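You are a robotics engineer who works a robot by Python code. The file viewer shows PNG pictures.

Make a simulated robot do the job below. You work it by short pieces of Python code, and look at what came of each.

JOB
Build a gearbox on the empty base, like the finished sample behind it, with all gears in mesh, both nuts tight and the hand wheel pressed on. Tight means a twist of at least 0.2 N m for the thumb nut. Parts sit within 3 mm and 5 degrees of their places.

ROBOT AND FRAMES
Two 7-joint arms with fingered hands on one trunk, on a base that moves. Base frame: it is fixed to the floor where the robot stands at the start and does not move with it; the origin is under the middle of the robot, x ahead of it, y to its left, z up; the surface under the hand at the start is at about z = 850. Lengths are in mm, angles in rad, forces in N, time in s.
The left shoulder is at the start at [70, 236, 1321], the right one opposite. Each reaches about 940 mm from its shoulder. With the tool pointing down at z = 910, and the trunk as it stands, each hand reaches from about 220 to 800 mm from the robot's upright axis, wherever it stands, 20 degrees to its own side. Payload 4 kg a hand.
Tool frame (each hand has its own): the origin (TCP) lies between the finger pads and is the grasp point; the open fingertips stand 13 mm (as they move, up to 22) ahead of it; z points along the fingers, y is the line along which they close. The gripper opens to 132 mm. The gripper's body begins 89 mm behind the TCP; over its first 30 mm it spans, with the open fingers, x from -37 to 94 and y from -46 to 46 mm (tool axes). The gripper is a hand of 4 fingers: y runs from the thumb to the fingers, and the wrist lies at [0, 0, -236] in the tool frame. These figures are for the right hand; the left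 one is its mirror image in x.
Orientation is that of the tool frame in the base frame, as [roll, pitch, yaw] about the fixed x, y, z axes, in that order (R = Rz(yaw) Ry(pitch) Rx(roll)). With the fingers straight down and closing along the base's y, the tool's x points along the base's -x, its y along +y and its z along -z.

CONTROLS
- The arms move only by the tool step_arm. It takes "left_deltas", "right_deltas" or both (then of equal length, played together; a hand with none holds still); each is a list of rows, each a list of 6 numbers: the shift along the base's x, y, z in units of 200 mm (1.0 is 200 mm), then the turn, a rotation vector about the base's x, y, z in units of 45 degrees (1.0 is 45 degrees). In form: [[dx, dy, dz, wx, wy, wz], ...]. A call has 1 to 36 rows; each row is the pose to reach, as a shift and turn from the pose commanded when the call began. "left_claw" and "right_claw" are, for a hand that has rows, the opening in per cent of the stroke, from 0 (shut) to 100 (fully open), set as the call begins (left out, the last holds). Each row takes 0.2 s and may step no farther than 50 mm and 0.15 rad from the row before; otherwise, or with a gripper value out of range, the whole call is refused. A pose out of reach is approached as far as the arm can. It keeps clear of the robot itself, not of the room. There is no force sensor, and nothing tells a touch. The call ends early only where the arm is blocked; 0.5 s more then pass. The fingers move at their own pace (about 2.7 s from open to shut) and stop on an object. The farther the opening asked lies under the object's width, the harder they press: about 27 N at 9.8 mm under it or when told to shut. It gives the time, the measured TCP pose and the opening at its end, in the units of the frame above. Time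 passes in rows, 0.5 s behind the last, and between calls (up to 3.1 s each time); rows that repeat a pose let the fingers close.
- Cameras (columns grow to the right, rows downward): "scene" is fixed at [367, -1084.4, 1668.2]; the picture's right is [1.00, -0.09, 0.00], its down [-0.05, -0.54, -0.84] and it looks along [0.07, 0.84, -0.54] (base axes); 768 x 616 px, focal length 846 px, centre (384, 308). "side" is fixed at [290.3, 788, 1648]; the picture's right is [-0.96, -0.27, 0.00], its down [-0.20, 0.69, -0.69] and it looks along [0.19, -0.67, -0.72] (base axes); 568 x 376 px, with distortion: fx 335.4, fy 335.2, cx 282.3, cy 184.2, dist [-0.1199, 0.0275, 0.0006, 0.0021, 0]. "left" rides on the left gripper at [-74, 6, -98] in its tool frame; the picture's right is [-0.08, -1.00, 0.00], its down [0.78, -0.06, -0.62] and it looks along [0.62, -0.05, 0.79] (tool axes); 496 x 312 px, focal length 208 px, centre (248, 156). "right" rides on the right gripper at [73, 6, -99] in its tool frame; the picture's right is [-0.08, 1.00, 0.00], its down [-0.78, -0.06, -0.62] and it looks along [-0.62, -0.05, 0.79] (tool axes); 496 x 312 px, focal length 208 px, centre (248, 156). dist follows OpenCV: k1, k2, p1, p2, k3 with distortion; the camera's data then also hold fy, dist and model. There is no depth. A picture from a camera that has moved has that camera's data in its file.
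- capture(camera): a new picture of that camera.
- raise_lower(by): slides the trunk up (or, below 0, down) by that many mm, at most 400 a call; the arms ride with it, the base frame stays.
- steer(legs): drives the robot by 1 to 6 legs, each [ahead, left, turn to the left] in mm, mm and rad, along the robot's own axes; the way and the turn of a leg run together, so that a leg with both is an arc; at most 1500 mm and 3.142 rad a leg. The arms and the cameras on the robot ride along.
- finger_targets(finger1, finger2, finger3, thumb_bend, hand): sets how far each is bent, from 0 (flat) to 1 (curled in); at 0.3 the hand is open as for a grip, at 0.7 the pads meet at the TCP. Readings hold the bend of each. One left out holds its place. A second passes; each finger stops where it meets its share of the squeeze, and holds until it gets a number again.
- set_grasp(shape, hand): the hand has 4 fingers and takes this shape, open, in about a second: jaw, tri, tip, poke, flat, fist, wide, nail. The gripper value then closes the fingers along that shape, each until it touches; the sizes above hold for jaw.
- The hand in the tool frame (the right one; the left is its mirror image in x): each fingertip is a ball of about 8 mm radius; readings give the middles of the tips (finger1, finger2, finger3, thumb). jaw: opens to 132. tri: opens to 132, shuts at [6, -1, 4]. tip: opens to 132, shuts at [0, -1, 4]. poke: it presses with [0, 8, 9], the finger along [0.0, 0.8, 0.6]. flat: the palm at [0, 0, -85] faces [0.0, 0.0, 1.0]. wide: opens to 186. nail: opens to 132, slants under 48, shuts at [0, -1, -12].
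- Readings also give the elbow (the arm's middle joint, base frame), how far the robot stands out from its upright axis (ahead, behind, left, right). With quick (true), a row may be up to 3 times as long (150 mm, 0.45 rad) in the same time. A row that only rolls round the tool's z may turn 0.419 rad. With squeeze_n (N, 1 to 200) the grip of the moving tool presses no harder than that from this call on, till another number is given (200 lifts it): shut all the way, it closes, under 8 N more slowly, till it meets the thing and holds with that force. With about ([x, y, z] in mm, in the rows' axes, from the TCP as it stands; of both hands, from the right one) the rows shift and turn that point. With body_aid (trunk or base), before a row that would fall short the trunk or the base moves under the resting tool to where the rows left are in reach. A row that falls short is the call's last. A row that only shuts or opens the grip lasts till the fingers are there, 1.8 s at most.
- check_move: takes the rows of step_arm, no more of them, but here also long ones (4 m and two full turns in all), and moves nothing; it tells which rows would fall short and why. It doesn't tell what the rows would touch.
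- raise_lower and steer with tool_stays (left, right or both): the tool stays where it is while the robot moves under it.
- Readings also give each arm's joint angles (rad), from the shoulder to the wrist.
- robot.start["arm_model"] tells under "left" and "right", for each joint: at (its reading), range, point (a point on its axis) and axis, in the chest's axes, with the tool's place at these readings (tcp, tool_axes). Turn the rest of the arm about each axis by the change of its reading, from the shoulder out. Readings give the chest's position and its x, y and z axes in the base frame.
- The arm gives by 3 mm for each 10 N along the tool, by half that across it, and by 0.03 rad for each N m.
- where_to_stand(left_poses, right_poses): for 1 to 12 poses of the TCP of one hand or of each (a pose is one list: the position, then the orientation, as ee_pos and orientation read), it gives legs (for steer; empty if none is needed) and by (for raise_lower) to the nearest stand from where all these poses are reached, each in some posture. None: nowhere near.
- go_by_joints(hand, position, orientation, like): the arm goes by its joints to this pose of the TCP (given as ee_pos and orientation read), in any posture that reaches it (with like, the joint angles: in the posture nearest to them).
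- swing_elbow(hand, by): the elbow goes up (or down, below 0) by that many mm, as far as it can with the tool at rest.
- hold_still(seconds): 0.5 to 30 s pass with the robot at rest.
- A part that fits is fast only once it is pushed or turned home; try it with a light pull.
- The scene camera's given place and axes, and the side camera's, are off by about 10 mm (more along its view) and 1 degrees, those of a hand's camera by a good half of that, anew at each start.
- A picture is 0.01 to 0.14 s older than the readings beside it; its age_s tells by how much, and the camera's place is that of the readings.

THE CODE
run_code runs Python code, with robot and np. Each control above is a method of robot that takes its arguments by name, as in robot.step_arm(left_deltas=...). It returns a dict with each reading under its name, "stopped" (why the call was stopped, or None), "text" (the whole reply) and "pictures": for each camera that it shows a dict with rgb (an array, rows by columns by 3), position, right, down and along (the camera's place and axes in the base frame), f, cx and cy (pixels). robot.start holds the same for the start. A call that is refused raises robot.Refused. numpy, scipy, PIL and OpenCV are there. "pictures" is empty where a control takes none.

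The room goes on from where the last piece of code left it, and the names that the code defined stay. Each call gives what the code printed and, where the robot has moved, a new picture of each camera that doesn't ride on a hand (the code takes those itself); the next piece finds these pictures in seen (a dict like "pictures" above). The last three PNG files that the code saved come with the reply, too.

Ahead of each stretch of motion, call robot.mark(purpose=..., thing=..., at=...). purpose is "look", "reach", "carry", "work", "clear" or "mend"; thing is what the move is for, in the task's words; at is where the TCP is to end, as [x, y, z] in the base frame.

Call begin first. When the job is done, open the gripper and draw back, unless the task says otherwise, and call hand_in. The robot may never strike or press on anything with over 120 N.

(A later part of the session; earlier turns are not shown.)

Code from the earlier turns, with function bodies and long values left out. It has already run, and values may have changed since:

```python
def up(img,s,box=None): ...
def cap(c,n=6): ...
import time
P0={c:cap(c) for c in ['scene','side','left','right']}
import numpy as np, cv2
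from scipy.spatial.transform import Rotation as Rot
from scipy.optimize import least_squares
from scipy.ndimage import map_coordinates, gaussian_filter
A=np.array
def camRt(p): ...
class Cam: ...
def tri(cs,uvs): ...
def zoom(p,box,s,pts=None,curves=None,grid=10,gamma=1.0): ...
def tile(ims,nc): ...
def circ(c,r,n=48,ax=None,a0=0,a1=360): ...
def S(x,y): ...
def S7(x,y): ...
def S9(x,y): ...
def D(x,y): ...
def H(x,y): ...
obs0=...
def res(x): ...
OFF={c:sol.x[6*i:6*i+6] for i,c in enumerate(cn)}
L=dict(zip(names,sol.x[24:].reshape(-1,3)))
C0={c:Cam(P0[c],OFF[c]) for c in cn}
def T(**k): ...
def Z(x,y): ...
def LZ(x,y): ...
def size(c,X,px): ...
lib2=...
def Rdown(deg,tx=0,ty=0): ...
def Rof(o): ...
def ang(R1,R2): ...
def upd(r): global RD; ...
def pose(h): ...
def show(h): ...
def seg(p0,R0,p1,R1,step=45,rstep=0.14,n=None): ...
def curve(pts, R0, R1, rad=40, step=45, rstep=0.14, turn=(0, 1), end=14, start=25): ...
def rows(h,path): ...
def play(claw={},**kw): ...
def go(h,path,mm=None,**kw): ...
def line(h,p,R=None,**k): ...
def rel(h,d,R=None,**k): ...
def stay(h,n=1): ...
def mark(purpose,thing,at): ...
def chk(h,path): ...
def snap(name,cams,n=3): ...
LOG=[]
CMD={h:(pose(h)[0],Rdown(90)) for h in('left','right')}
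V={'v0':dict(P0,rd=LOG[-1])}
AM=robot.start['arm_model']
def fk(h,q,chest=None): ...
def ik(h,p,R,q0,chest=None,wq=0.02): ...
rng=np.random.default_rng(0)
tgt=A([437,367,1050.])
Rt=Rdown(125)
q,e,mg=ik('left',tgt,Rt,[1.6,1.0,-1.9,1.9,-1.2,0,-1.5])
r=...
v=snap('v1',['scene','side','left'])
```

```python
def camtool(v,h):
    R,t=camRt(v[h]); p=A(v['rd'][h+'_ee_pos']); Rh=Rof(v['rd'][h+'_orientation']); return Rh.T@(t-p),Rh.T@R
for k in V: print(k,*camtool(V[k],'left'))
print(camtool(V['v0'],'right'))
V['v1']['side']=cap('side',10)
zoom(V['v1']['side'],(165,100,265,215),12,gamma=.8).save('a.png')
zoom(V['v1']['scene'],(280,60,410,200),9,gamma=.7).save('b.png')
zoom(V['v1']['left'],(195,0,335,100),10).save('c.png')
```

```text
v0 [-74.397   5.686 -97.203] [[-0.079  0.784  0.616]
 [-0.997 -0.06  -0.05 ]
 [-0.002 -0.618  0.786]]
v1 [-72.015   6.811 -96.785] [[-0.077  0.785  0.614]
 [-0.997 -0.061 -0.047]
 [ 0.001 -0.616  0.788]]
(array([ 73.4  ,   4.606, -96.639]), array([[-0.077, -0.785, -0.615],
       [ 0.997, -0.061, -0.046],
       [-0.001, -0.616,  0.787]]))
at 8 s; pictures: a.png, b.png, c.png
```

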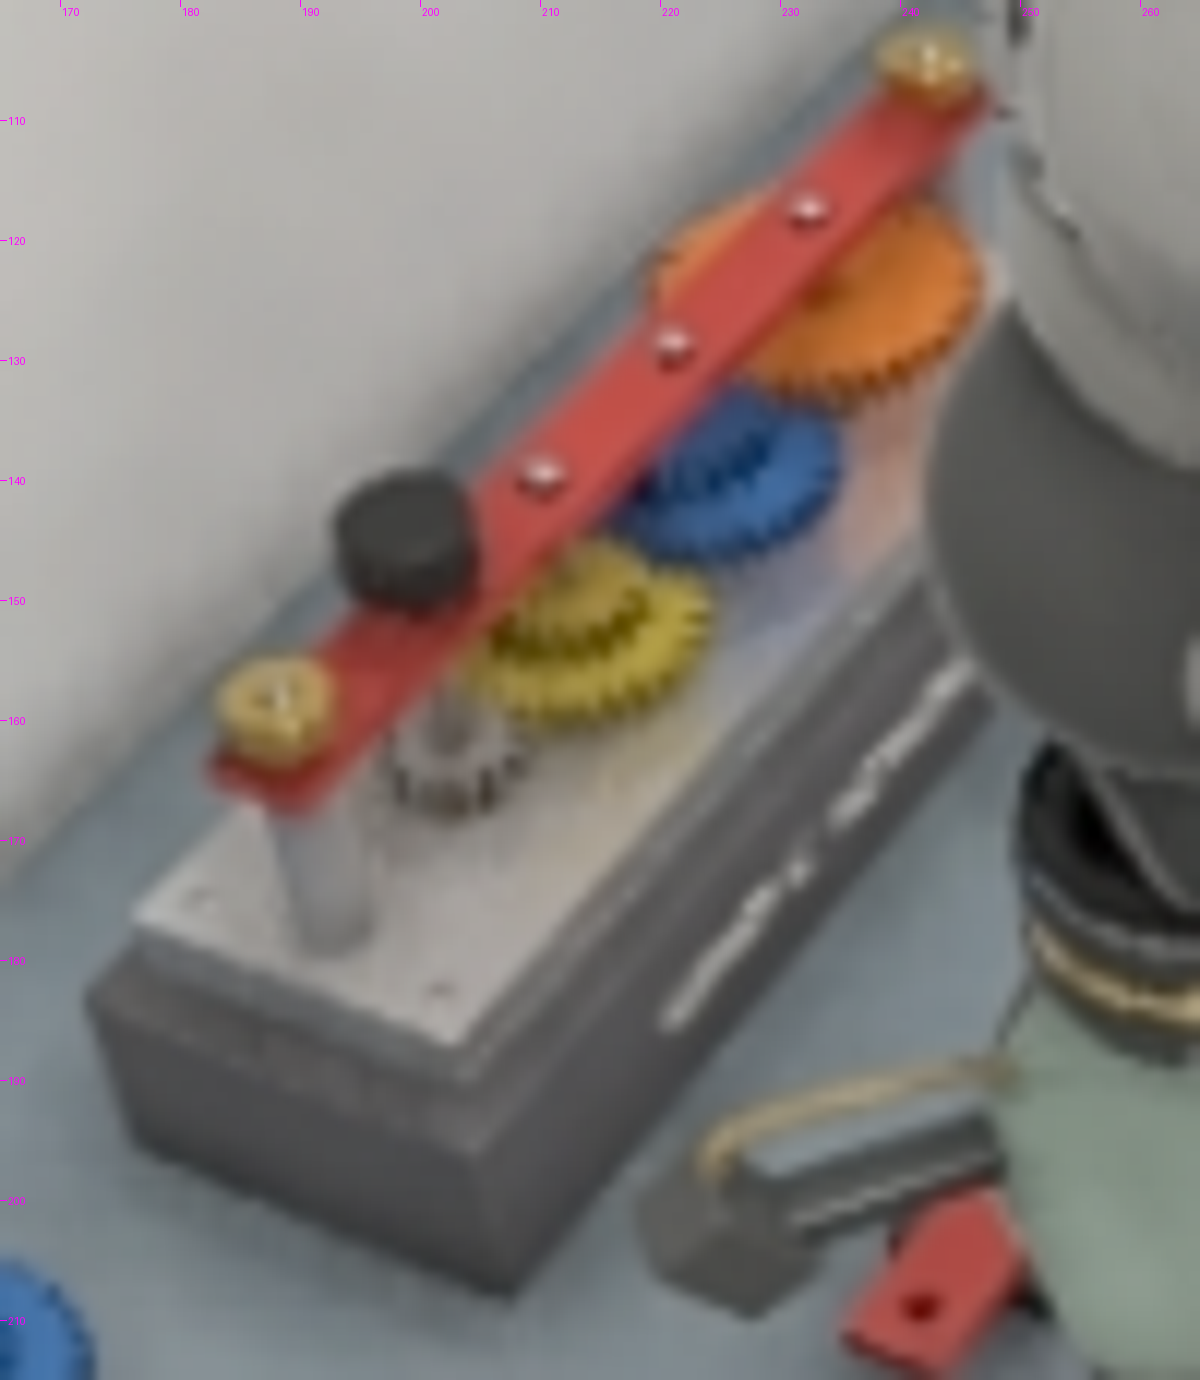

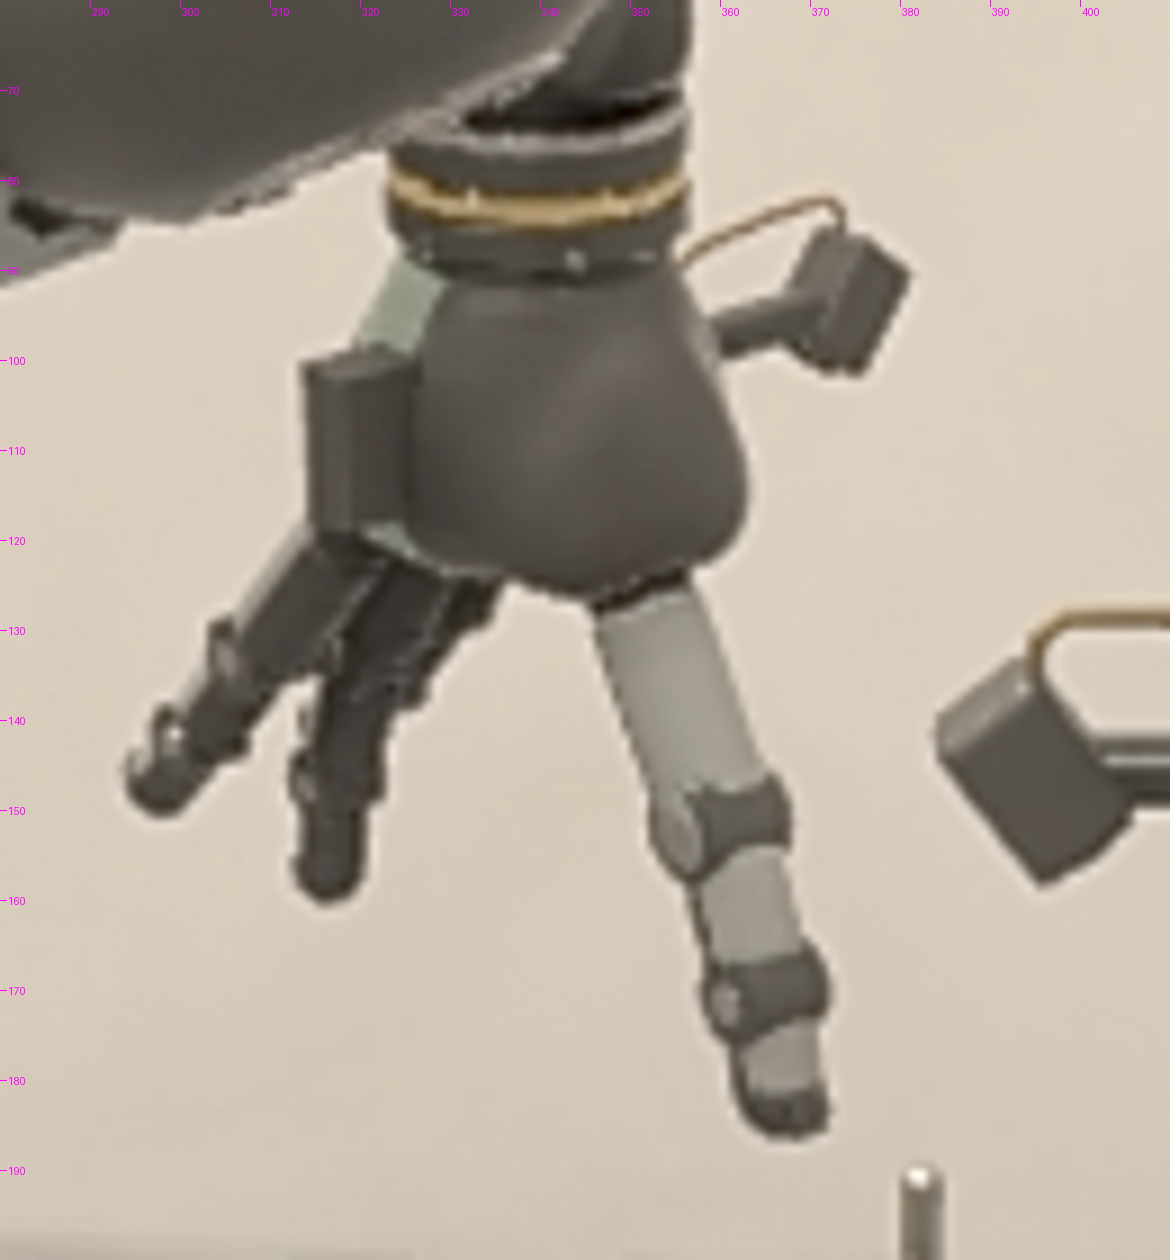

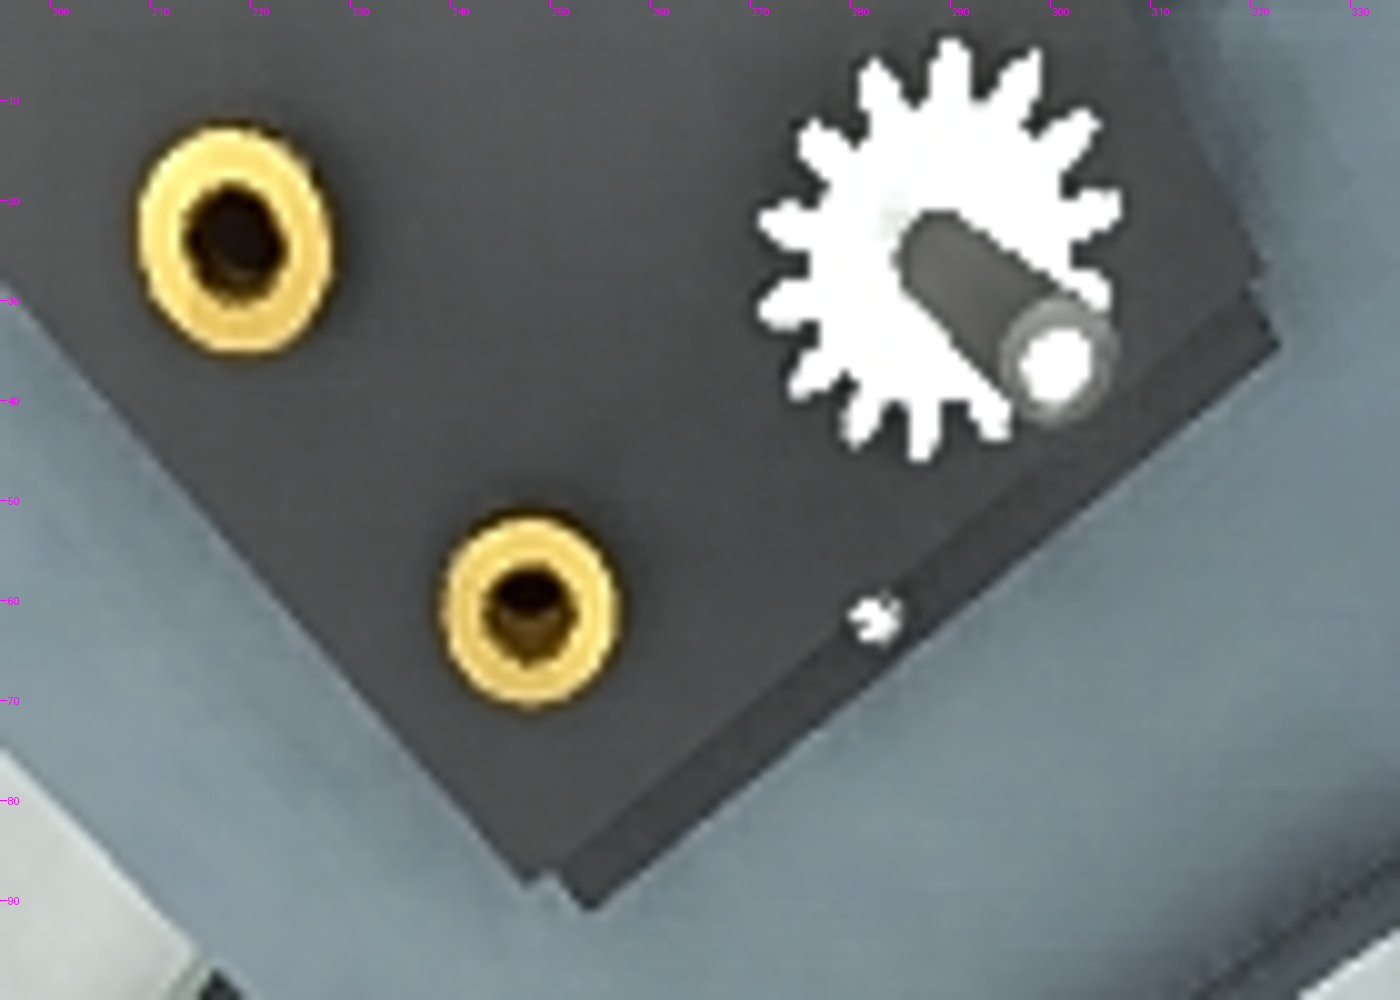

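```python
lib3=r'''
from scipy.sparse import lil_matrix
def _on(R): 
    U,S_,Vt=np.linalg.svd(R); return U@Vt
MNT={'left':(A([-73.5,6,-98.]),_on(A([[-.078,.785,.615],[-.997,-.06,-.048],[0,-.617,.787]]))),
     'right':(A([73.5,6,-98.]),_on(A([[-.078,-.785,-.615],[.997,-.06,-.048],[0,-.617,.787]])))}
def toolpose(vn,h,d=None):
    rd=V[vn]['rd']; p=A(rd[h+'_ee_pos'],float); R=Rof(rd[h+'_orientation'])
    if d is None: d=DV.get((vn,h))
    if d is not None: p=p+d[:3]; R=Rot.from_rotvec(d[3:]).as_matrix()@R
    return p,R
def getcam(vn,c,off=None,d=None):
    off=OFF[c] if off is None else off
    if c in('scene','side'): return Cam(V[vn][c],off)
    p,R=toolpose(vn,c,d); t,Rm=MNT[c]
    return Cam(V[vn][c],off,R=R@Rm,t=p+R@t)
def toolcam(c):
    t,Rm=MNT[c]; return Cam(V['v0'][c],OFF[c],R=Rm,t=t)
def chan(p,w):
    im=p['f32']; return im@A(w,float) if w is not None else im.mean(2)
def fitcirc(p,cam,c,r,pol=0,w=None,search=2.5,arcs=((0,360),),n=72,fixr=False,it=3,ax=None,thr=.3):
    # pol=+1: brighter outside; -1: darker outside; the centre moves in the circle's plane
    im=chan(p,w); c=A(c,float).copy()
    B=np.eye(3)
    if ax is not None:
        ax=A(ax,float)/np.linalg.norm(ax); v=np.cross([0,0,1],ax); sn=np.linalg.norm(v)
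        if sn>1e-9: B=Rot.from_rotvec(v/sn*np.arctan2(sn,ax[2])).as_matrix()
    a=np.radians(np.concatenate([np.arange(a0,a1,360/n) for a0,a1 in arcs])); u2=np.stack([np.cos(a),np.sin(a)],1); u=u2@B[:,:2].T
    for k in range(it):
        sr=search if k==0 else max(search*.55,.8)
        s=np.linspace(-sr,sr,41); Pp=c+u[:,None]*(r+s)[None,:,None]; uv=cam.proj(Pp)-.5
        ok=(uv[...,0].min(1)>0)&(uv[...,1].min(1)>0)&(uv[...,0].max(1)<im.shape[1]-1)&(uv[...,1].max(1)<im.shape[0]-1)
        I=map_coordinates(im,[uv[...,1],uv[...,0]],order=3,mode='nearest'); g=np.gradient(I,axis=1); g=np.abs(g) if pol==0 else g*pol
        j=g.argmax(1); gm=g.max(1); gg=np.clip(g-.6*gm[:,None],0,None)*(np.abs(np.arange(41)[None]-j[:,None])<12)
        e=(gg*s).sum(1)/np.maximum(gg.sum(1),1e-9); ok&=(j>0)&(j<40)
        if ok.sum()<6: return None
        ok&=gm>thr*np.median(gm[ok]); E=u2[ok]*(r+e[ok])[:,None]
        sc=np.linalg.norm(c-cam.t)/cam.fx
        f=lambda x:np.linalg.norm(E-x[:2],axis=1)-(r if fixr else x[2])
        so=least_squares(f,[0,0,r],loss='cauchy',f_scale=.25*sc); pts=c+E@B[:,:2].T
        c=c+B[:,:2]@so.x[:2]; r=r if fixr else so.x[2]
    return dict(c=c,r=r,uv=cam.proj(c),mad=float(np.median(np.abs(so.fun))),n=int(ok.sum()),pts=cam.proj(pts))
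def ba(verbose=True):
    global OFF
    cn=['scene','side','left','right']; names=sorted({o[2] for o in OBS}); ni={n:i for i,n in enumerate(names)}
    grp={}
    for vn,c,n,uv,sg in OBS: grp.setdefault((vn,c),[]).append((ni[n],uv,sg))
    grp={k:(A([g[0] for g in v]),A([g[1] for g in v],float),A([g[2] for g in v],float)) for k,v in grp.items()}
    hv=[k for k in grp if k[1] in('left','right')]; hi={k:i for i,k in enumerate(hv)}; o1=24; o2=o1+6*len(hv)
    lev=[[ni[n] for n in g if n in ni] for g in LEVEL]; lev=[g for g in lev if len(g)>1]
    tips=list(TIPOBS)
    def res(x):
        X=x[o2:].reshape(-1,3); o=[]
        for k,(idx,uv,sg) in grp.items():
            i=cn.index(k[1]); d=x[o1+6*hi[k]:o1+6*hi[k]+6] if k in hi else None
            o.append(((getcam(k[0],k[1],x[6*i:6*i+6],d).proj(X[idx])-uv)/sg[:,None]).ravel())
        for i,c in enumerate(cn):
            k=1 if i<2 else .55; o.append(x[6*i:6*i+6]/(A([6,6,10,.012,.012,.012])*k))
        o.append((x[o1:o2].reshape(-1,6)/A([.3,.3,.3,.001,.001,.001])).ravel())
        for g in lev: o.append((X[g,2]-X[g,2].mean())/.1)
        for h,Xt,uv,sg in tips:
            i=cn.index(h); t,Rm=MNT[h]; o.append((Cam(V['v0'][h],x[6*i:6*i+6],R=Rm,t=t).proj(Xt)-uv)/sg)
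        return np.concatenate(o)
    x0=np.r_[np.concatenate([OFF[c] for c in cn]),np.concatenate([DV.get(k,np.zeros(6)) for k in hv]),np.concatenate([L[n] for n in names])]
    so=least_squares(res,x0,loss='soft_l1',f_scale=1.5,x_scale='jac',max_nfev=12); x=so.x
    OFF={c:x[6*i:6*i+6] for i,c in enumerate(cn)}
    for k in hv: DV[k]=x[o1+6*hi[k]:o1+6*hi[k]+6]
    for n in names: L[n]=x[o2+3*ni[n]:o2+3*ni[n]+3]
    cov=np.linalg.pinv(so.jac.T@so.jac); sd=np.sqrt(np.diag(cov))
    if verbose:
        for i,c in enumerate(cn): print(c,OFF[c][:3].round(2),OFF[c][3:].round(4),'sd',sd[6*i:6*i+3].round(1))
        for k,(idx,uv,sg) in grp.items():
            e=getcam(*k).proj(A([L[names[i]] for i in idx]))-uv; ne=np.linalg.norm(e,axis=1)
            if verbose>1 or k[0]==list(V)[-1]: print(k,'rms',np.sqrt((ne**2).mean()).round(2),'bad',[(names[i],e[j].round(1).tolist()) for j,i in enumerate(idx) if ne[j]>3*sg[j]],'d',DV[k][:3].round(2) if k in DV else '',(DV[k][3:]*1e3).round(1) if k in DV else '')
    return {n:sd[o2+3*ni[n]:o2+3*ni[n]+3] for n in names}
def addobs(vn,c,n,uv,sg=.4):
    OBS[:]=[o for o in OBS if o[:3]!=(vn,c,n)]; OBS.append((vn,c,n,A(uv,float),sg))
def meas(vn,c,ns,guess={},add=True,**kw):
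    cam=getcam(vn,c); out={}
    for n in ns:
        r,pol,w=FEAT[n]; c0=cam.onz(guess[n],L[n][2]) if n in guess else L[n]
        k=dict(search=max(2.,1.5*np.linalg.norm(c0-cam.t)/cam.fx)); k.update(kw)
        f=fitcirc(V[vn][c],cam,c0,r,pol,w,**k)
        if f is None: print(n,'none'); continue
        out[n]=f; print(vn,c,n,'uv',f['uv'].round(1),'d',(f['c']-L[n])[:2].round(2),'r',round(f['r'],2),'mad',round(f['mad'],2),f['n'])
        if add: addobs(vn,c,n,f['uv'],.2)
    return out
'''
open('lib3.py','w').write(lib3); exec(lib3)
DV={}; OBS=[]; TIPOBS=[]
for n in obs0:
    for c,uv in obs0[n].items(): addobs('v0',c,n,uv,.7 if n[:4] in('stud','whee') else .4)
LEVEL=[['h1','h2','h3','h4','cNL','cFL','cFR','cNR'],['r0','r1','r2','r3','r4','r5'],['b1','b2','b3','b4'],['s2','s3','s4'],['postL','postR'],['nutL','nutR'],['studL','studR'],['rNR','rFR','rNL','rFL']]
for n,o in dict(rNR=dict(left=LZ(1086,880)),rFR=dict(scene=Z(893,865),left=LZ(1280,289)),rNL=dict(scene=Z(258,153),left=LZ(110,626),side=D(612,1265)),rFL=dict(scene=Z(1005,189),side=D(405,1160)),tNR=dict(scene=Z(57,985),left=LZ(1135,866)),tFR=dict(scene=Z(885,1028),left=LZ(1338,301)),pin=dict(scene=Z(700,665),left=LZ(1094,432),side=D(641,870))).items():
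    L[n]=tri([C0[c] for c in o],list(o.values())) if len(o)>1 else A([405.6,341,860.])
    for c,uv in o.items(): addobs('v0',c,n,uv,.5)
def Z1(x,y): return (195+x/10,y/10)
for n,uv in dict(b1=Z1(530,611),b2=Z1(235,241),s1=Z1(1056,366),pin=Z1(938,255),rNR=Z1(530,888),tNR=Z1(590,914),tFR=Z1(1280,346),cFL=H(1033,259),cNL=H(855,380),cFR=H(1234,613),r0=H(1230,174),r1=H(1262,269),r2=H(1287,346),r3=H(1311,420),r4=H(1337,490),r5=H(1355,548)).items(): addobs('v1','left',n,uv)
Yw=[.5,.5,-1]; Rw=[1,0,0]
FEAT={**{f'b{i}':(11,-1,[.5,.5,0]) for i in range(1,5)},**{f'h{i}':(8.2,1,None) for i in range(1,5)},**{f'r{i}':(5.5,1,Rw) for i in range(1,5)},'r0':(5,1,Rw),'r5':(5,1,Rw)}
sd=ba(2)
f=meas('v1','left',['b1','b2','r0','r1','r2','r3','r4'])
f=meas('v0','left',['b1','b2','b3','b4','h1','h2','h3','h4','r1','r2','r3','r4'])
f=meas('v0','right',['r0','r1','r2','r3','r4','r5'])
sd=ba(2)
for n in ['b1','b4','rNR','h1','h4','s1','tNR']: print(n,L[n].round(1),sd[n].round(1))
```

```text
scene [  1.03   2.12 -13.42] [-0.003  0.013 -0.006] sd [4.6 3.6 7.8]
side [-0.17  2.23  6.53] [-0.008  0.011  0.002] sd [3.5 3.6 4.8]
left [ 0.81  4.31 -0.48] [-0.01   0.002  0.009] sd [1.9 2.6 2.9]
right [3.2  0.08 9.23] [-0.003  0.002 -0.   ] sd [2.7 2.4 3.5]
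('v0', 'scene') rms 0.24 bad [] d  
('v0', 'side') rms 0.26 bad [] d  
('v0', 'left') rms 0.29 bad [] d [ 0.11 -0.71  0.19] [-2.4 -0.3  0.6]
('v0', 'right') rms 0.2 bad [] d [ 0.01 -0.   -0.05] [ 0. -0.  0.]
('v1', 'left') rms 0.24 bad [] d [-0.52  0.45 -0.37] [ 5.1  1.4 -0.8]
v1 left b1 uv [247.9  61.4] d [-0.31 -0.26] r 10.97 mad 0.1 72
v1 left b2 uv [218.5  24.4] d [-0.26 -0.21] r 10.97 mad 0.07 72
v1 left r0 uv [409.3  58.4] d [-0.54  0.04] r 4.47 mad 0.14 69
v1 left r1 uv [420.1  90.2] d [-0.64 -0.32] r 5.27 mad 0.23 70
v1 left r2 uv [428.8 115.6] d [-0.25 -0.19] r 5.25 mad 0.18 72
v1 left r3 uv [437.3 140.2] d [-0.01 -0.27] r 5.31 mad 0.3 72
v1 left r4 uv [445.2 163.5] d [-0.13 -0.29] r 5.1 mad 0.35 72
v0 left b1 uv [264.7  74.6] d [-0.59 -0.28] r 11.06 mad 0.18 72
v0 left b2 uv [240.2  68.1] d [-0.58 -0.12] r 11.02 mad 0.15 72
v0 left b3 uv [214.7  61.2] d [-0.38 -0.09] r 11.36 mad 0.21 72
v0 left b4 uv [188.5  54.1] d [-0.78 -0.13] r 11.19 mad 0.25 72
v0 left h1 uv [351.7  82. ] d [-0.18 -0.01] r 8.7 mad 0.2 72
v0 left h2 uv [372.7  88. ] d [-0.06 -0.6 ] r 8.35 mad 0.25 72
v0 left h3 uv [395.8  94.7] d [-0.41 -0.33] r 8.26 mad 0.19 72
v0 left h4 uv [420.7 101.7] d [-0.67 -0.51] r 8.18 mad 0.32 72
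v0 left r1 uv [391.5  11.7] d [-0.6 -0.4] r 5.74 mad 0.19 72
v0 left r2 uv [416.   20.5] d [-0.42 -0.55] r 5.49 mad 0.12 72
v0 left r3 uv [442.6  30.1] d [-0.44 -0.52] r 5.56 mad 0.12 72
v0 left r4 uv [471.2  40.2] d [-0.48 -0.71] r 5.38 mad 0.19 72
v0 right r0 uv [444.1  32.2] d [0.52 0.06] r 4.38 mad 0.13 72
v0 right r1 uv [412.1  28. ] d [ 0.48 -0.07] r 5.08 mad 0.18 71
v0 right r2 uv [380.8  23.8] d [0.71 0.23] r 5.4 mad 0.28 72
v0 right r3 uv [344.1  18.9] d [0.86 0.4 ] r 5.85 mad 0.22 72
v0 right r4 uv [302.  13.] d [0.33 0.72] r 5.98 mad 0.16 72
v0 right r5 uv [260.1   7.3] d [0.28 1.05] r 4.88 mad 0.2 72
scene [ 1.76  3.09 -1.58] [-0.     0.016 -0.009] sd [4.7 3.6 5.7]
side [-1.22  2.7  12.9 ] [-0.005  0.007  0.008] sd [3.4 3.6 3.7]
left [ 3.34  3.99 -2.3 ] [-0.001  0.001  0.01 ] sd [1.3 2.4 2.9]
right [ 3.62  2.33 11.11] [-0.006  0.006  0.001] sd [2.3 2.6 3.5]
('v0', 'scene') rms 0.22 bad [] d  
('v0', 'side') rms 0.25 bad [] d  
('v0', 'left') rms 0.26 bad [] d [-0.04 -0.05  0.1 ] [-0.6  0.3  0.5]
('v0', 'right') rms 0.11 bad [] d [ 0.03  0.02 -0.  ] [ 0.1 -0.1  0. ]
('v1', 'left') rms 0.17 bad [] d [ 0.    0.04 -0.08] [ 0.6  0.  -0.6]
b1 [442.6 366.2 872.2] [1.2 1.3 3.8]
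b4 [471.4 519.4 872.2] [1.4 1.5 3.8]
rNR [413. 342. 864.] [1.3 1.3 3.9]
h1 [437.5 175.  864.6] [1.2 1.4 3.8]
h4 [404.3  -1.7 864.6] [1.5 1.8 3.8]
s1 [501.1 355.1 945.9] [1.2 1.3 3.7]
tNR [410.6 328.3 846.4] [1.3 1.4 3.9]
at 8 s; pictures: none, as the robot has not moved
```

```python
go('left',line('left',[442.6,366.2,930],n=9),mm=36)
v=snap('v2',['scene','side','left'])
print(camtool(v,'left')[0])
tc=toolcam('left')
zoom(v['left'],(0,0,496,312),3,grid=20,pts=tc.proj(A(RD['left_fingertips']))).save('a.png')
zoom(v['scene'],(280,120,420,280),8,gamma=.7).save('b.png')
```

```text
t 9.8 left [442.6 365.9 930.2] cmd [442.6 366.2 930. ] err [ 0.  -0.3  0.2] rot err [-0.001  0.004  0.001] gap 34.3 stop None
   tips [[-22.4, 101.9, -11.5], [0.3, 17.9, 2.1], [22.5, 100.9, -11.4], [-0.2, -30.1, 2.9]] bend [0.02, 0.65, 0.02, 0.57] q [1.859, 1.114, -2.203, 1.983, -1.182, -0.03, -1.707]
[-73.258   5.547 -96.885]
at 10 s; pictures: scene, side, a.png, b.png
```

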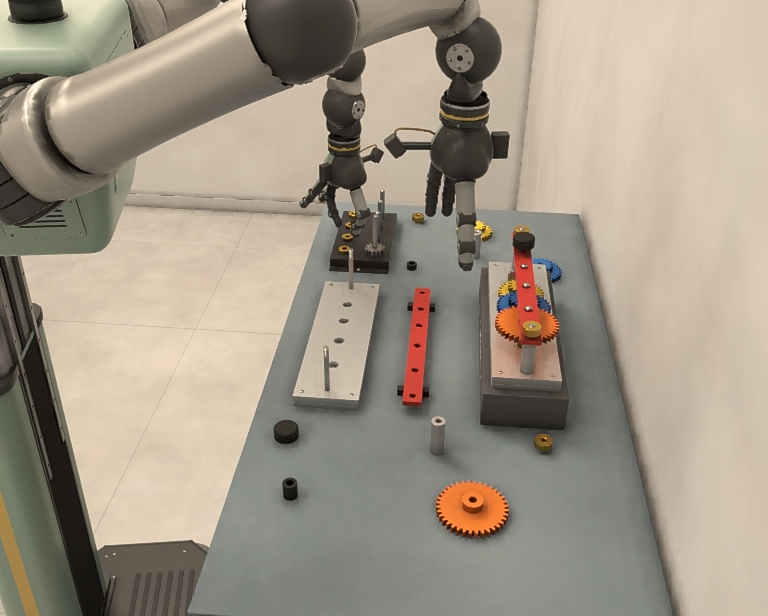

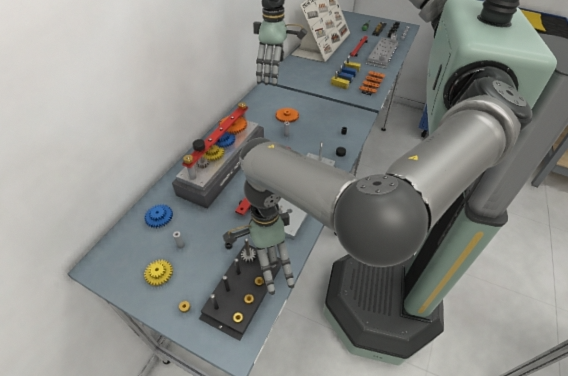

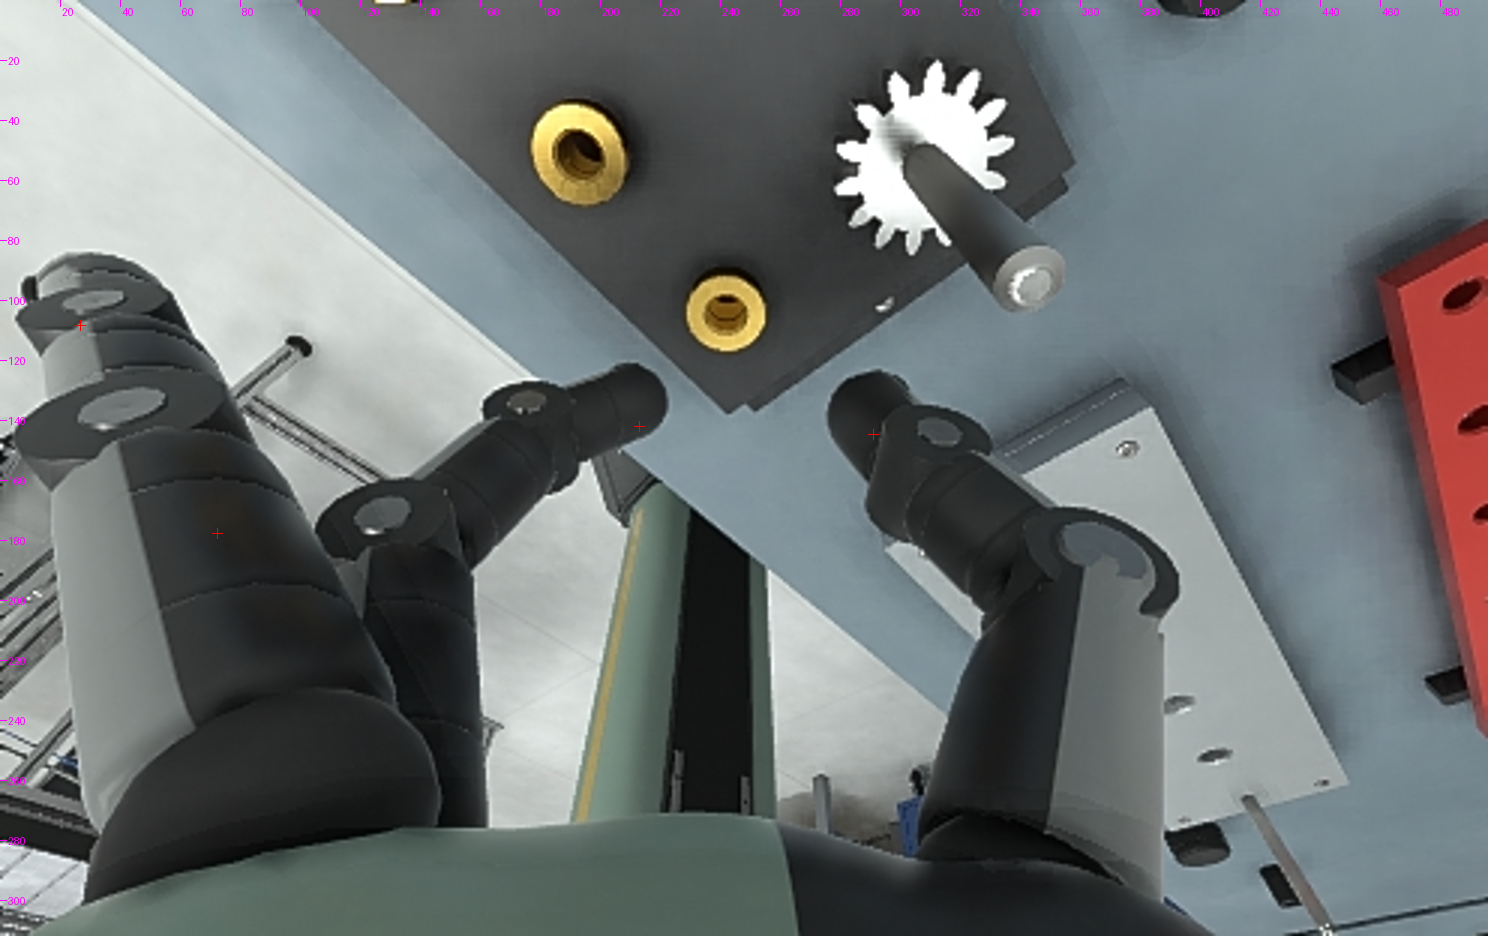

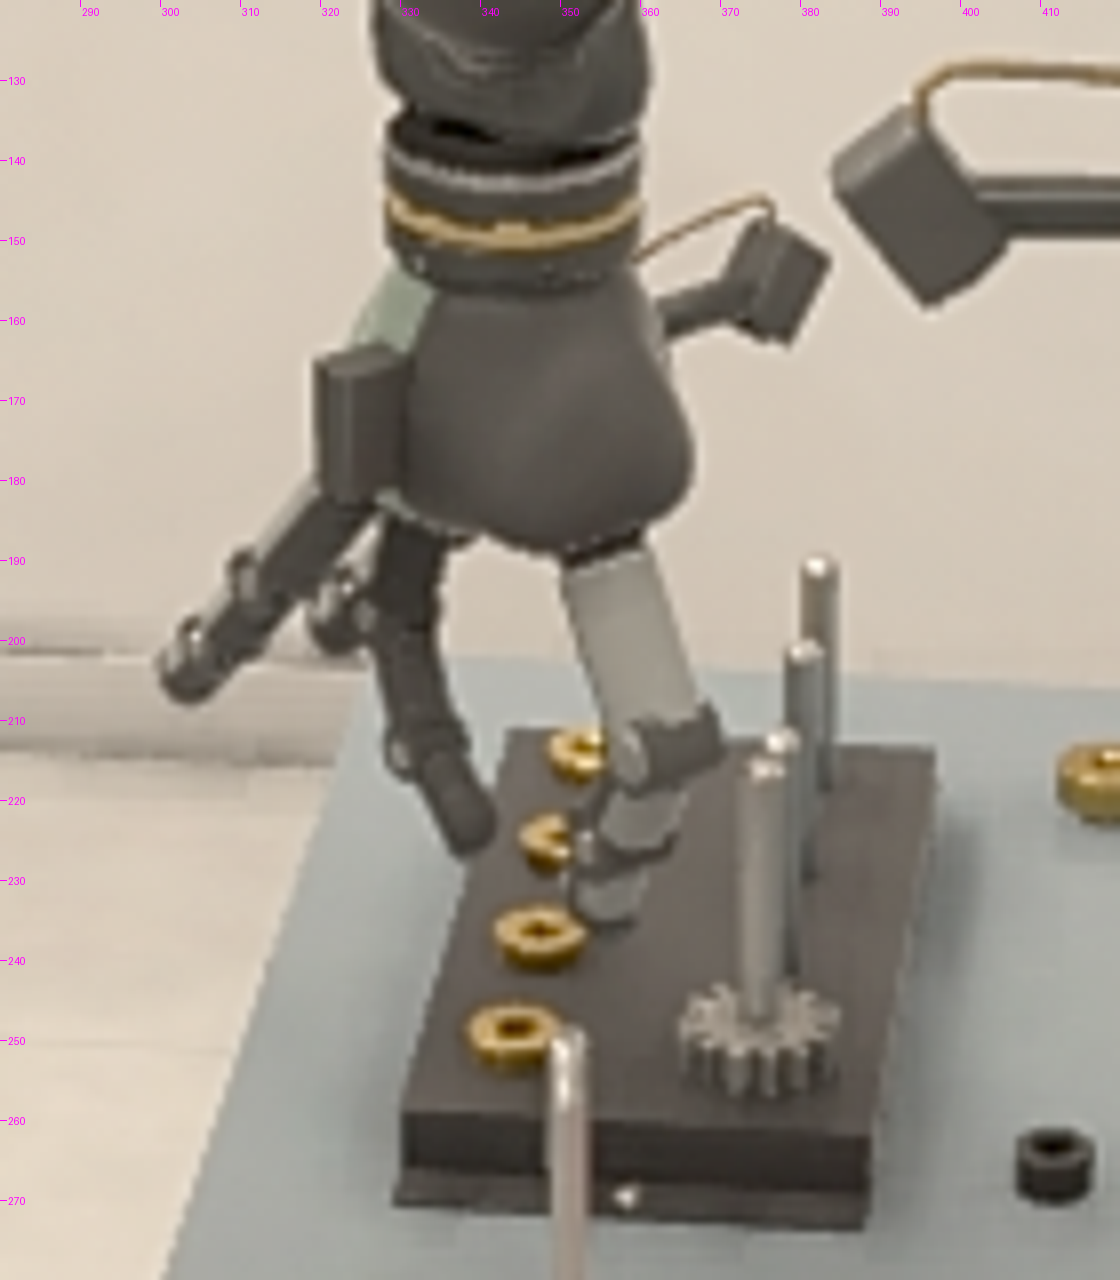

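```python
print(chk('left',stay('left')))
ims=[]
for vn,h,box in [('v1','left',(95,105,150,160)),('v1','left',(330,115,385,170)),('v2','left',(180,110,235,165)),('v2','left',(265,110,320,165)),('v0','left',(80,65,135,120)),('v0','left',(105,105,160,160)),('v0','right',(80,115,135,170)),('v0','right',(360,55,415,110)),('v0','right',(340,100,395,155))]:
    ims.append(zoom(V[vn][h],box,8,gamma=.6,pts=toolcam(h).proj(A(V[vn]['rd'][h+'_fingertips']))))
tile(ims,3).save('a.png')
```

```text
every row is in reach
left fingertips at the last pose, as now bent (base frame): [[404.0, 462.0, 941.0], [433.0, 380.0, 927.0], [366.0, 436.0, 941.0], [460.0, 342.0, 927.0]]
at 10 s; pictures: scene, side, a.png
```

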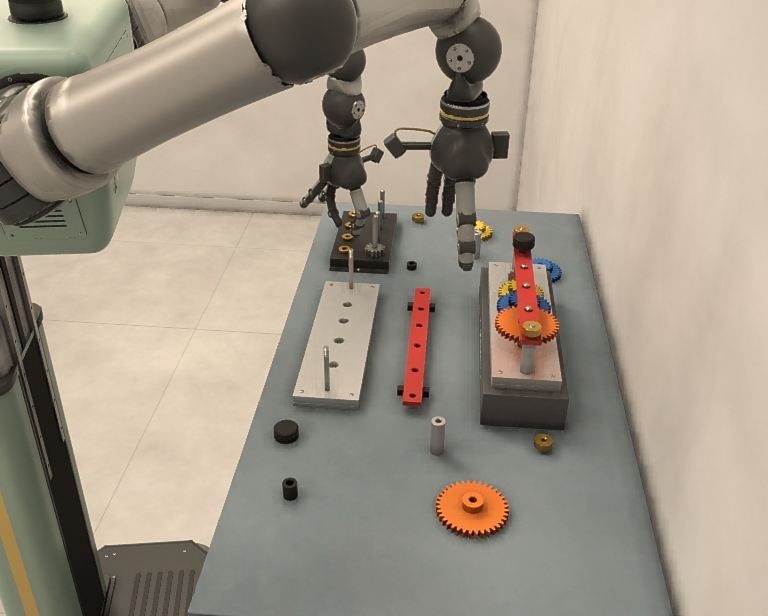

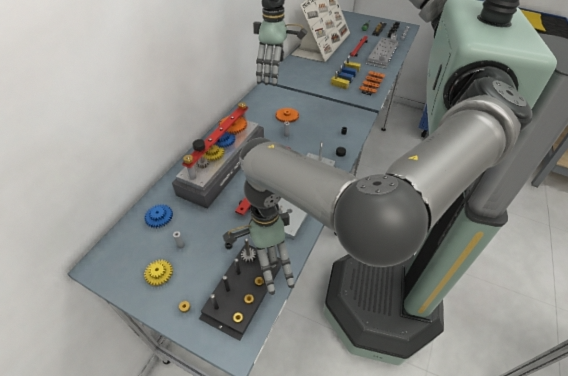

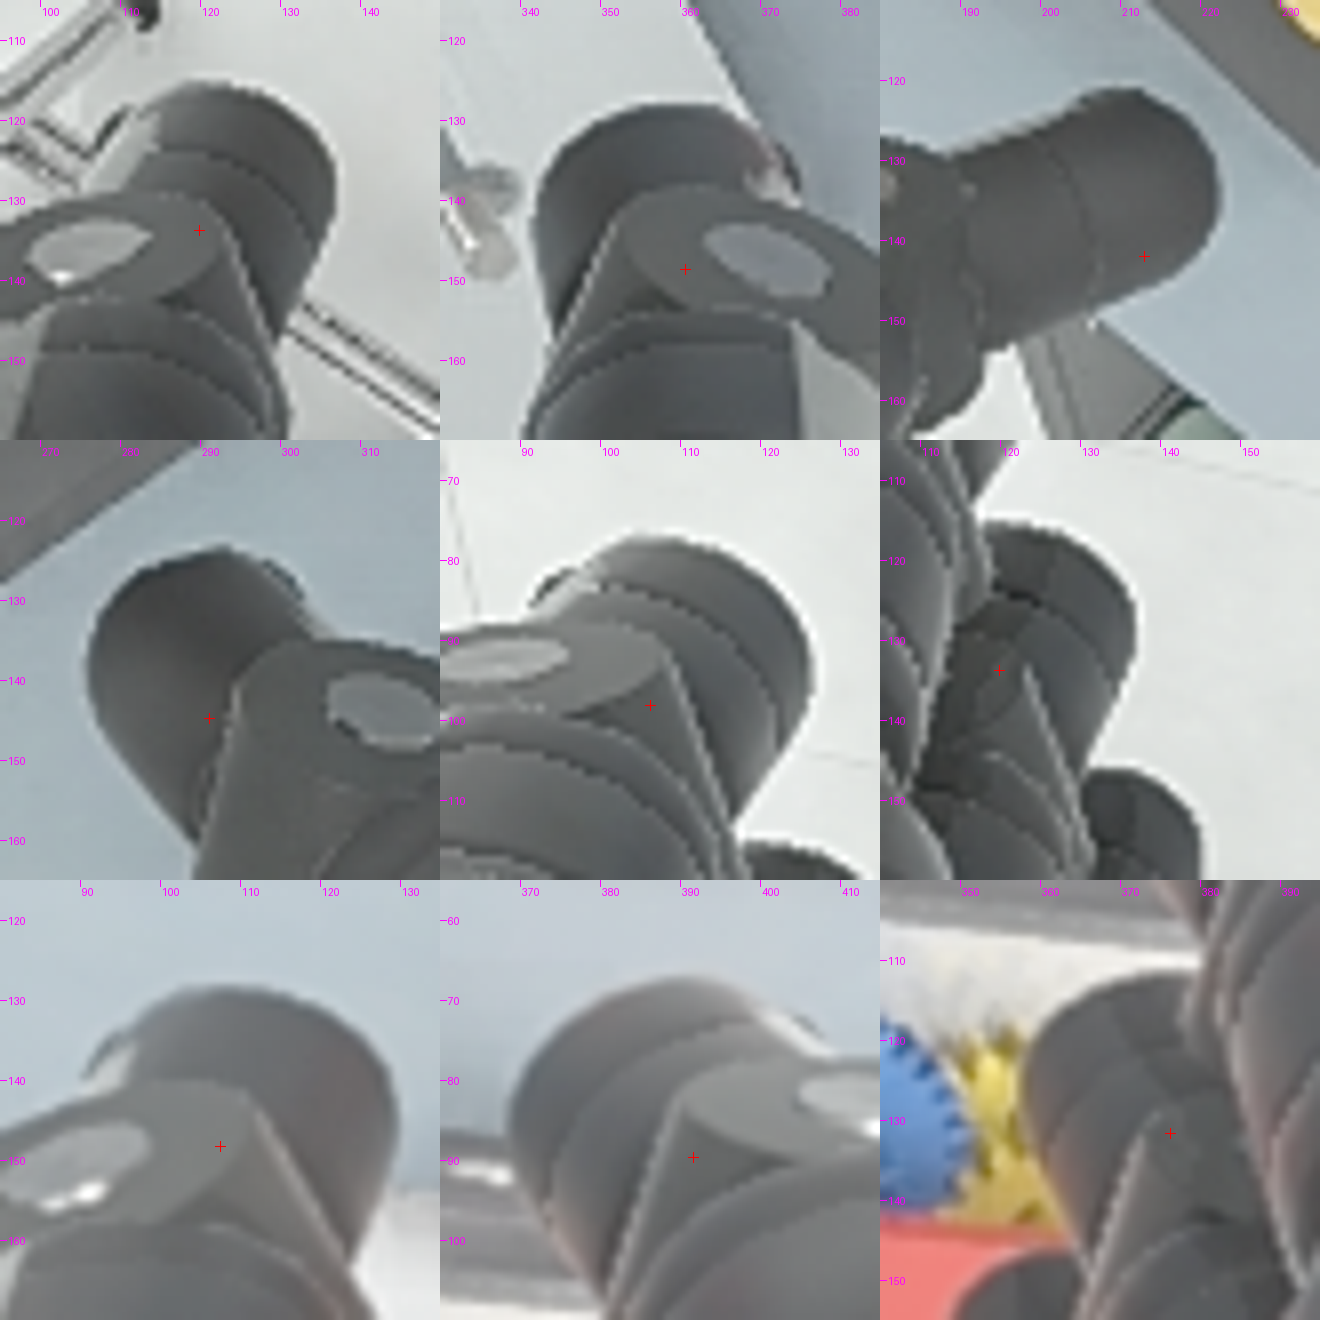

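```python
def fitball(vn,h,uv0,Xt,r,arc):
    # arc in image angles (deg, 0 = right, 90 = down)
    tc=toolcam(h); im=V[vn][h]['f32'].mean(2); dist=np.linalg.norm(A(Xt)-tc.t); d=tc.ray(uv0); al=np.arcsin(r/dist)
    for k in range(3):
        e1=tc.R[:,0]-d*(d@tc.R[:,0]); e1/=np.linalg.norm(e1); e2=np.cross(d,e1)
        a=np.radians(np.linspace(*arc,40)); u=np.cos(a)[:,None]*e1+np.sin(a)[:,None]*e2
        s=al+np.linspace(-1,1,41)*(.02 if k==0 else .01)
        Dd=d*np.cos(s)[None,:,None]+u[:,None]*np.sin(s)[None,:,None]; uv=tc.proj(tc.t+Dd*100)-.5
        g=np.gradient(map_coordinates(im,[uv[...,1],uv[...,0]],order=3),axis=1); E=Dd[np.arange(40),g.argmax(1)]
        def f(x):
            dd=d+x[0]*e1+x[1]*e2; dd/=np.linalg.norm(dd); return np.r_[(np.arccos(E@dd)-x[2])*208,(x[2]-np.arcsin(r/dist))*208*1.0]
        so=least_squares(f,[0,0,al],loss='soft_l1',f_scale=.3); d=d+so.x[0]*e1+so.x[1]*e2; d/=np.linalg.norm(d); al=so.x[2]
    uv=tc.proj(tc.t+d*100); print(vn,h,'uv',uv.round(1),'pred',tc.proj(Xt).round(1),'r',round(np.sin(al)*dist,2),'mad',np.median(np.abs(so.fun)).round(2)); return uv
tl=[('v1','left',(121,128),[0,74.1,5],8,(-95,25)),('v1','left',(359,143),[0,-76,4.2],9,(165,275)),('v2','left',(209.5,134),[0,17.5,2.6],8,(-90,70)),('v2','left',(290,138),[0,-30,3],9,(140,270)),
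('v0','left',(108,93),[-23,74.1,5],8,(-90,25)),('v0','right',(110,144),[0,-76,4.2],9,(-90,15)),('v0','right',(389,85),[23,74.1,5],8,(160,270)),('v0','right',(374,126),[0,74.1,5],8,(160,265))]
TIPOBS=[]
for vn,h,uv0,Xt,r_,arc in tl:
    TIPOBS.append((h,A(Xt,float),fitball(vn,h,uv0,A(Xt,float),r_,arc),1.2))
f=meas('v2','left',['b1','b2'],guess=dict(b1=H(726,313),b2=H(579,154)))
f=meas('v2','left',['r0'],guess=dict(r0=H(1462,294)))
for n,uv in dict(s1=H(1029,284),rNR=H(729,414),tNR=H(755,411),tFR=H(1069,187),rFR=H(1076,162),cFL=H(1153,407),cFR=H(1350,782),h3=H(1179,704),h4=H(1214,756)).items(): addobs('v2','left',n,uv,.5)
sd=ba(2)
for n in ['b1','b4','rNR','h1','h4','s1','tNR']: print(n,L[n].round(1),sd[n].round(1))
for h,Xt,uv,sg in TIPOBS: print(h,(toolcam(h).proj(Xt)-uv).round(1))
```

```text
v1 left uv [122.5 128.4] pred [119.7 133.9] r 7.82 mad 0.1
v1 left uv [357.2 142.5] pred [362.2 147.7] r 9.2 mad 0.1
v2 left uv [209.7 133.9] pred [213.8 141.2] r 7.65 mad 0.1
v2 left uv [290.4 138.8] pred [291. 145.] r 9.02 mad 0.11
v0 left uv [110.1  92.4] pred [106.4  97.3] r 7.7 mad 0.09
v0 right uv [111.5 144.7] pred [106.4 150.1] r 9.19 mad 0.01
v0 right uv [387.1  85.1] pred [391.5  90. ] r 7.86 mad 0.09
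v0 right uv [374.3 127.5] pred [376.4 131.7] r 8.62 mad 0.18
v2 left b1 uv [242. 105.] d [-1.39  0.29] r 10.85 mad 0.1 72
v2 left b2 uv [193.1  52.4] d [-1.49  0.21] r 10.81 mad 0.09 72
v2 left r0 uv [487.3  98.4] d [-1.28  1.33] r 4.3 mad 0.14 72
scene [ 1.84  3.08 -6.54] [-0.     0.015 -0.011] sd [4.  2.1 3.6]
side [-0.79  2.41 10.54] [-0.005  0.007  0.006] sd [3.  3.1 2.2]
left [ 3.48  5.03 -3.27] [-0.001  0.001  0.009] sd [0.6 0.9 1. ]
right [3.75 4.59 9.31] [-0.005  0.004 -0.001] sd [0.8 0.7 1.1]
('v0', 'scene') rms 0.24 bad [] d  
('v0', 'side') rms 0.26 bad [] d  
('v0', 'left') rms 0.29 bad [] d [ 0.01 -0.09  0.11] [-0.7  0.3  0.9]
('v0', 'right') rms 0.18 bad [] d [-0.12 -0.03 -0.32] [-0.4  0.3  0.1]
('v1', 'left') rms 0.17 bad [] d [-0.15  0.19 -0.18] [ 1.4  0.4 -0.1]
('v2', 'left') rms 0.45 bad [] d [ 1.05  0.12 -0.25] [ 0.  -0.3 -0.9]
b1 [441.8 366.1 872.4] [0.8 0.6 1.3]
b4 [470.5 519.8 872.4] [1.1 0.8 1.3]
rNR [412.2 341.9 864.1] [0.9 0.7 1.4]
h1 [437.1 174.5 864.7] [0.9 0.8 1.3]
h4 [404.   -2.7 864.7] [1.1 1.  1.3]
s1 [500.6 355.1 946.6] [0.8 0.6 1.3]
tNR [409.7 328.3 846.3] [0.9 0.8 1.6]
left [-1.9  3.6]
left [4.  3.7]
left [4.1 5.5]
left [0.  4.6]
left [-2.6  3.1]
right [-2.8  1.4]
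right [2.1 1.8]
right [0.3 0.8]
at 10 s; pictures: none, as the robot has not moved
```

```python
TIPOBS=[t for i,t in enumerate(TIPOBS) if i not in(2,3)]
lib3=lib3.replace("max_nfev=12","max_nfev=60"); open('lib3.py','w').write(lib3); exec(lib3)
t=time.time(); sd=ba(2); print(time.time()-t)
for n in ['b1','b4','rNR','h1','h4','s1','tNR']: print(n,L[n].round(1),sd[n].round(1))
for h,Xt,uv,sg in TIPOBS: print(h,(toolcam(h).proj(Xt)-uv).round(1))
c2=getcam('v2','left')
for o in OBS:
    if o[0]=='v2': print(o[2],(c2.proj(L[o[2]])-o[3]).round(2))
print(toolcam('left').t,toolcam('right').t)
cs=getcam('v2','scene')
ims=[]
for vn in ['v1','v2']:
    p,R=toolpose(vn,'left'); tp=A(V[vn]['rd']['left_fingertips'])@R.T+p; uv=cs.proj(tp); m=uv.mean(0)
    ims.append(zoom(V[vn]['scene'],(m[0]-45,m[1]-30,m[0]+55,m[1]+35),10,pts=uv,gamma=.6))
tile(ims,1).save('a.png')
```

```text
scene [ 4.83  0.08 -3.88] [ 0.001  0.013 -0.007] sd [3.8 2.  3.2]
side [-1.12 -0.97 10.22] [-0.005  0.008  0.006] sd [2.9 3.  2. ]
left [ 4.24  7.32 -6.49] [-0.003  0.     0.009] sd [0.6 0.5 0.7]
right [2.76 5.68 7.59] [-0.005  0.007  0.001] sd [0.6 0.6 0.6]
('v0', 'scene') rms 0.23 bad [] d  
('v0', 'side') rms 0.25 bad [] d  
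('v0', 'left') rms 0.29 bad [] d [ 0.02 -0.11  0.07] [-0.9  0.1  0.9]
('v0', 'right') rms 0.1 bad [] d [0.02 0.02 0.01] [ 0.1 -0.1  0.1]
('v1', 'left') rms 0.18 bad [] d [-0.5   0.14 -0.14] [ 1.3  0.7 -0.2]
('v2', 'left') rms 0.42 bad [] d [ 0.37 -0.03  0.06] [-0.3 -0.3 -0.8]
3.7757303714752197
b1 [441.8 365.6 877.7] [0.6 0.4 1. ]
b4 [470.4 518.9 877.7] [0.9 0.6 1. ]
rNR [412.3 341.5 869.6] [0.8 0.6 1.1]
h1 [436.9 174.5 870. ] [0.8 0.6 1. ]
h4 [404.   -2.2 870. ] [1.  0.9 1. ]
s1 [500.4 354.6 951.3] [0.6 0.5 1. ]
tNR [409.8 327.9 851.7] [0.8 0.6 1.3]
left [0.1 0.2]
left [0.2 0.1]
left [-0.   0.3]
right [-0.  0.]
right [0.6 0.8]
right [-0.7 -0.8]
b1 [ 0.03 -0.03]
b2 [ 0.   -0.07]
r0 [0.07 0.14]
s1 [ 0.1  -0.19]
rNR [0.02 0.16]
tNR [0.17 0.13]
tFR [0.12 0.31]
rFR [-0.11 -0.15]
cFL [-0.24 -0.6 ]
cFR [0.01 0.01]
h3 [-1.17  0.13]
h4 [ 0.19 -0.13]
[ -72.074    1.639 -107.62 ] [ 64.165   8.04  -95.53 ]
at 10 s; pictures: a.png
```

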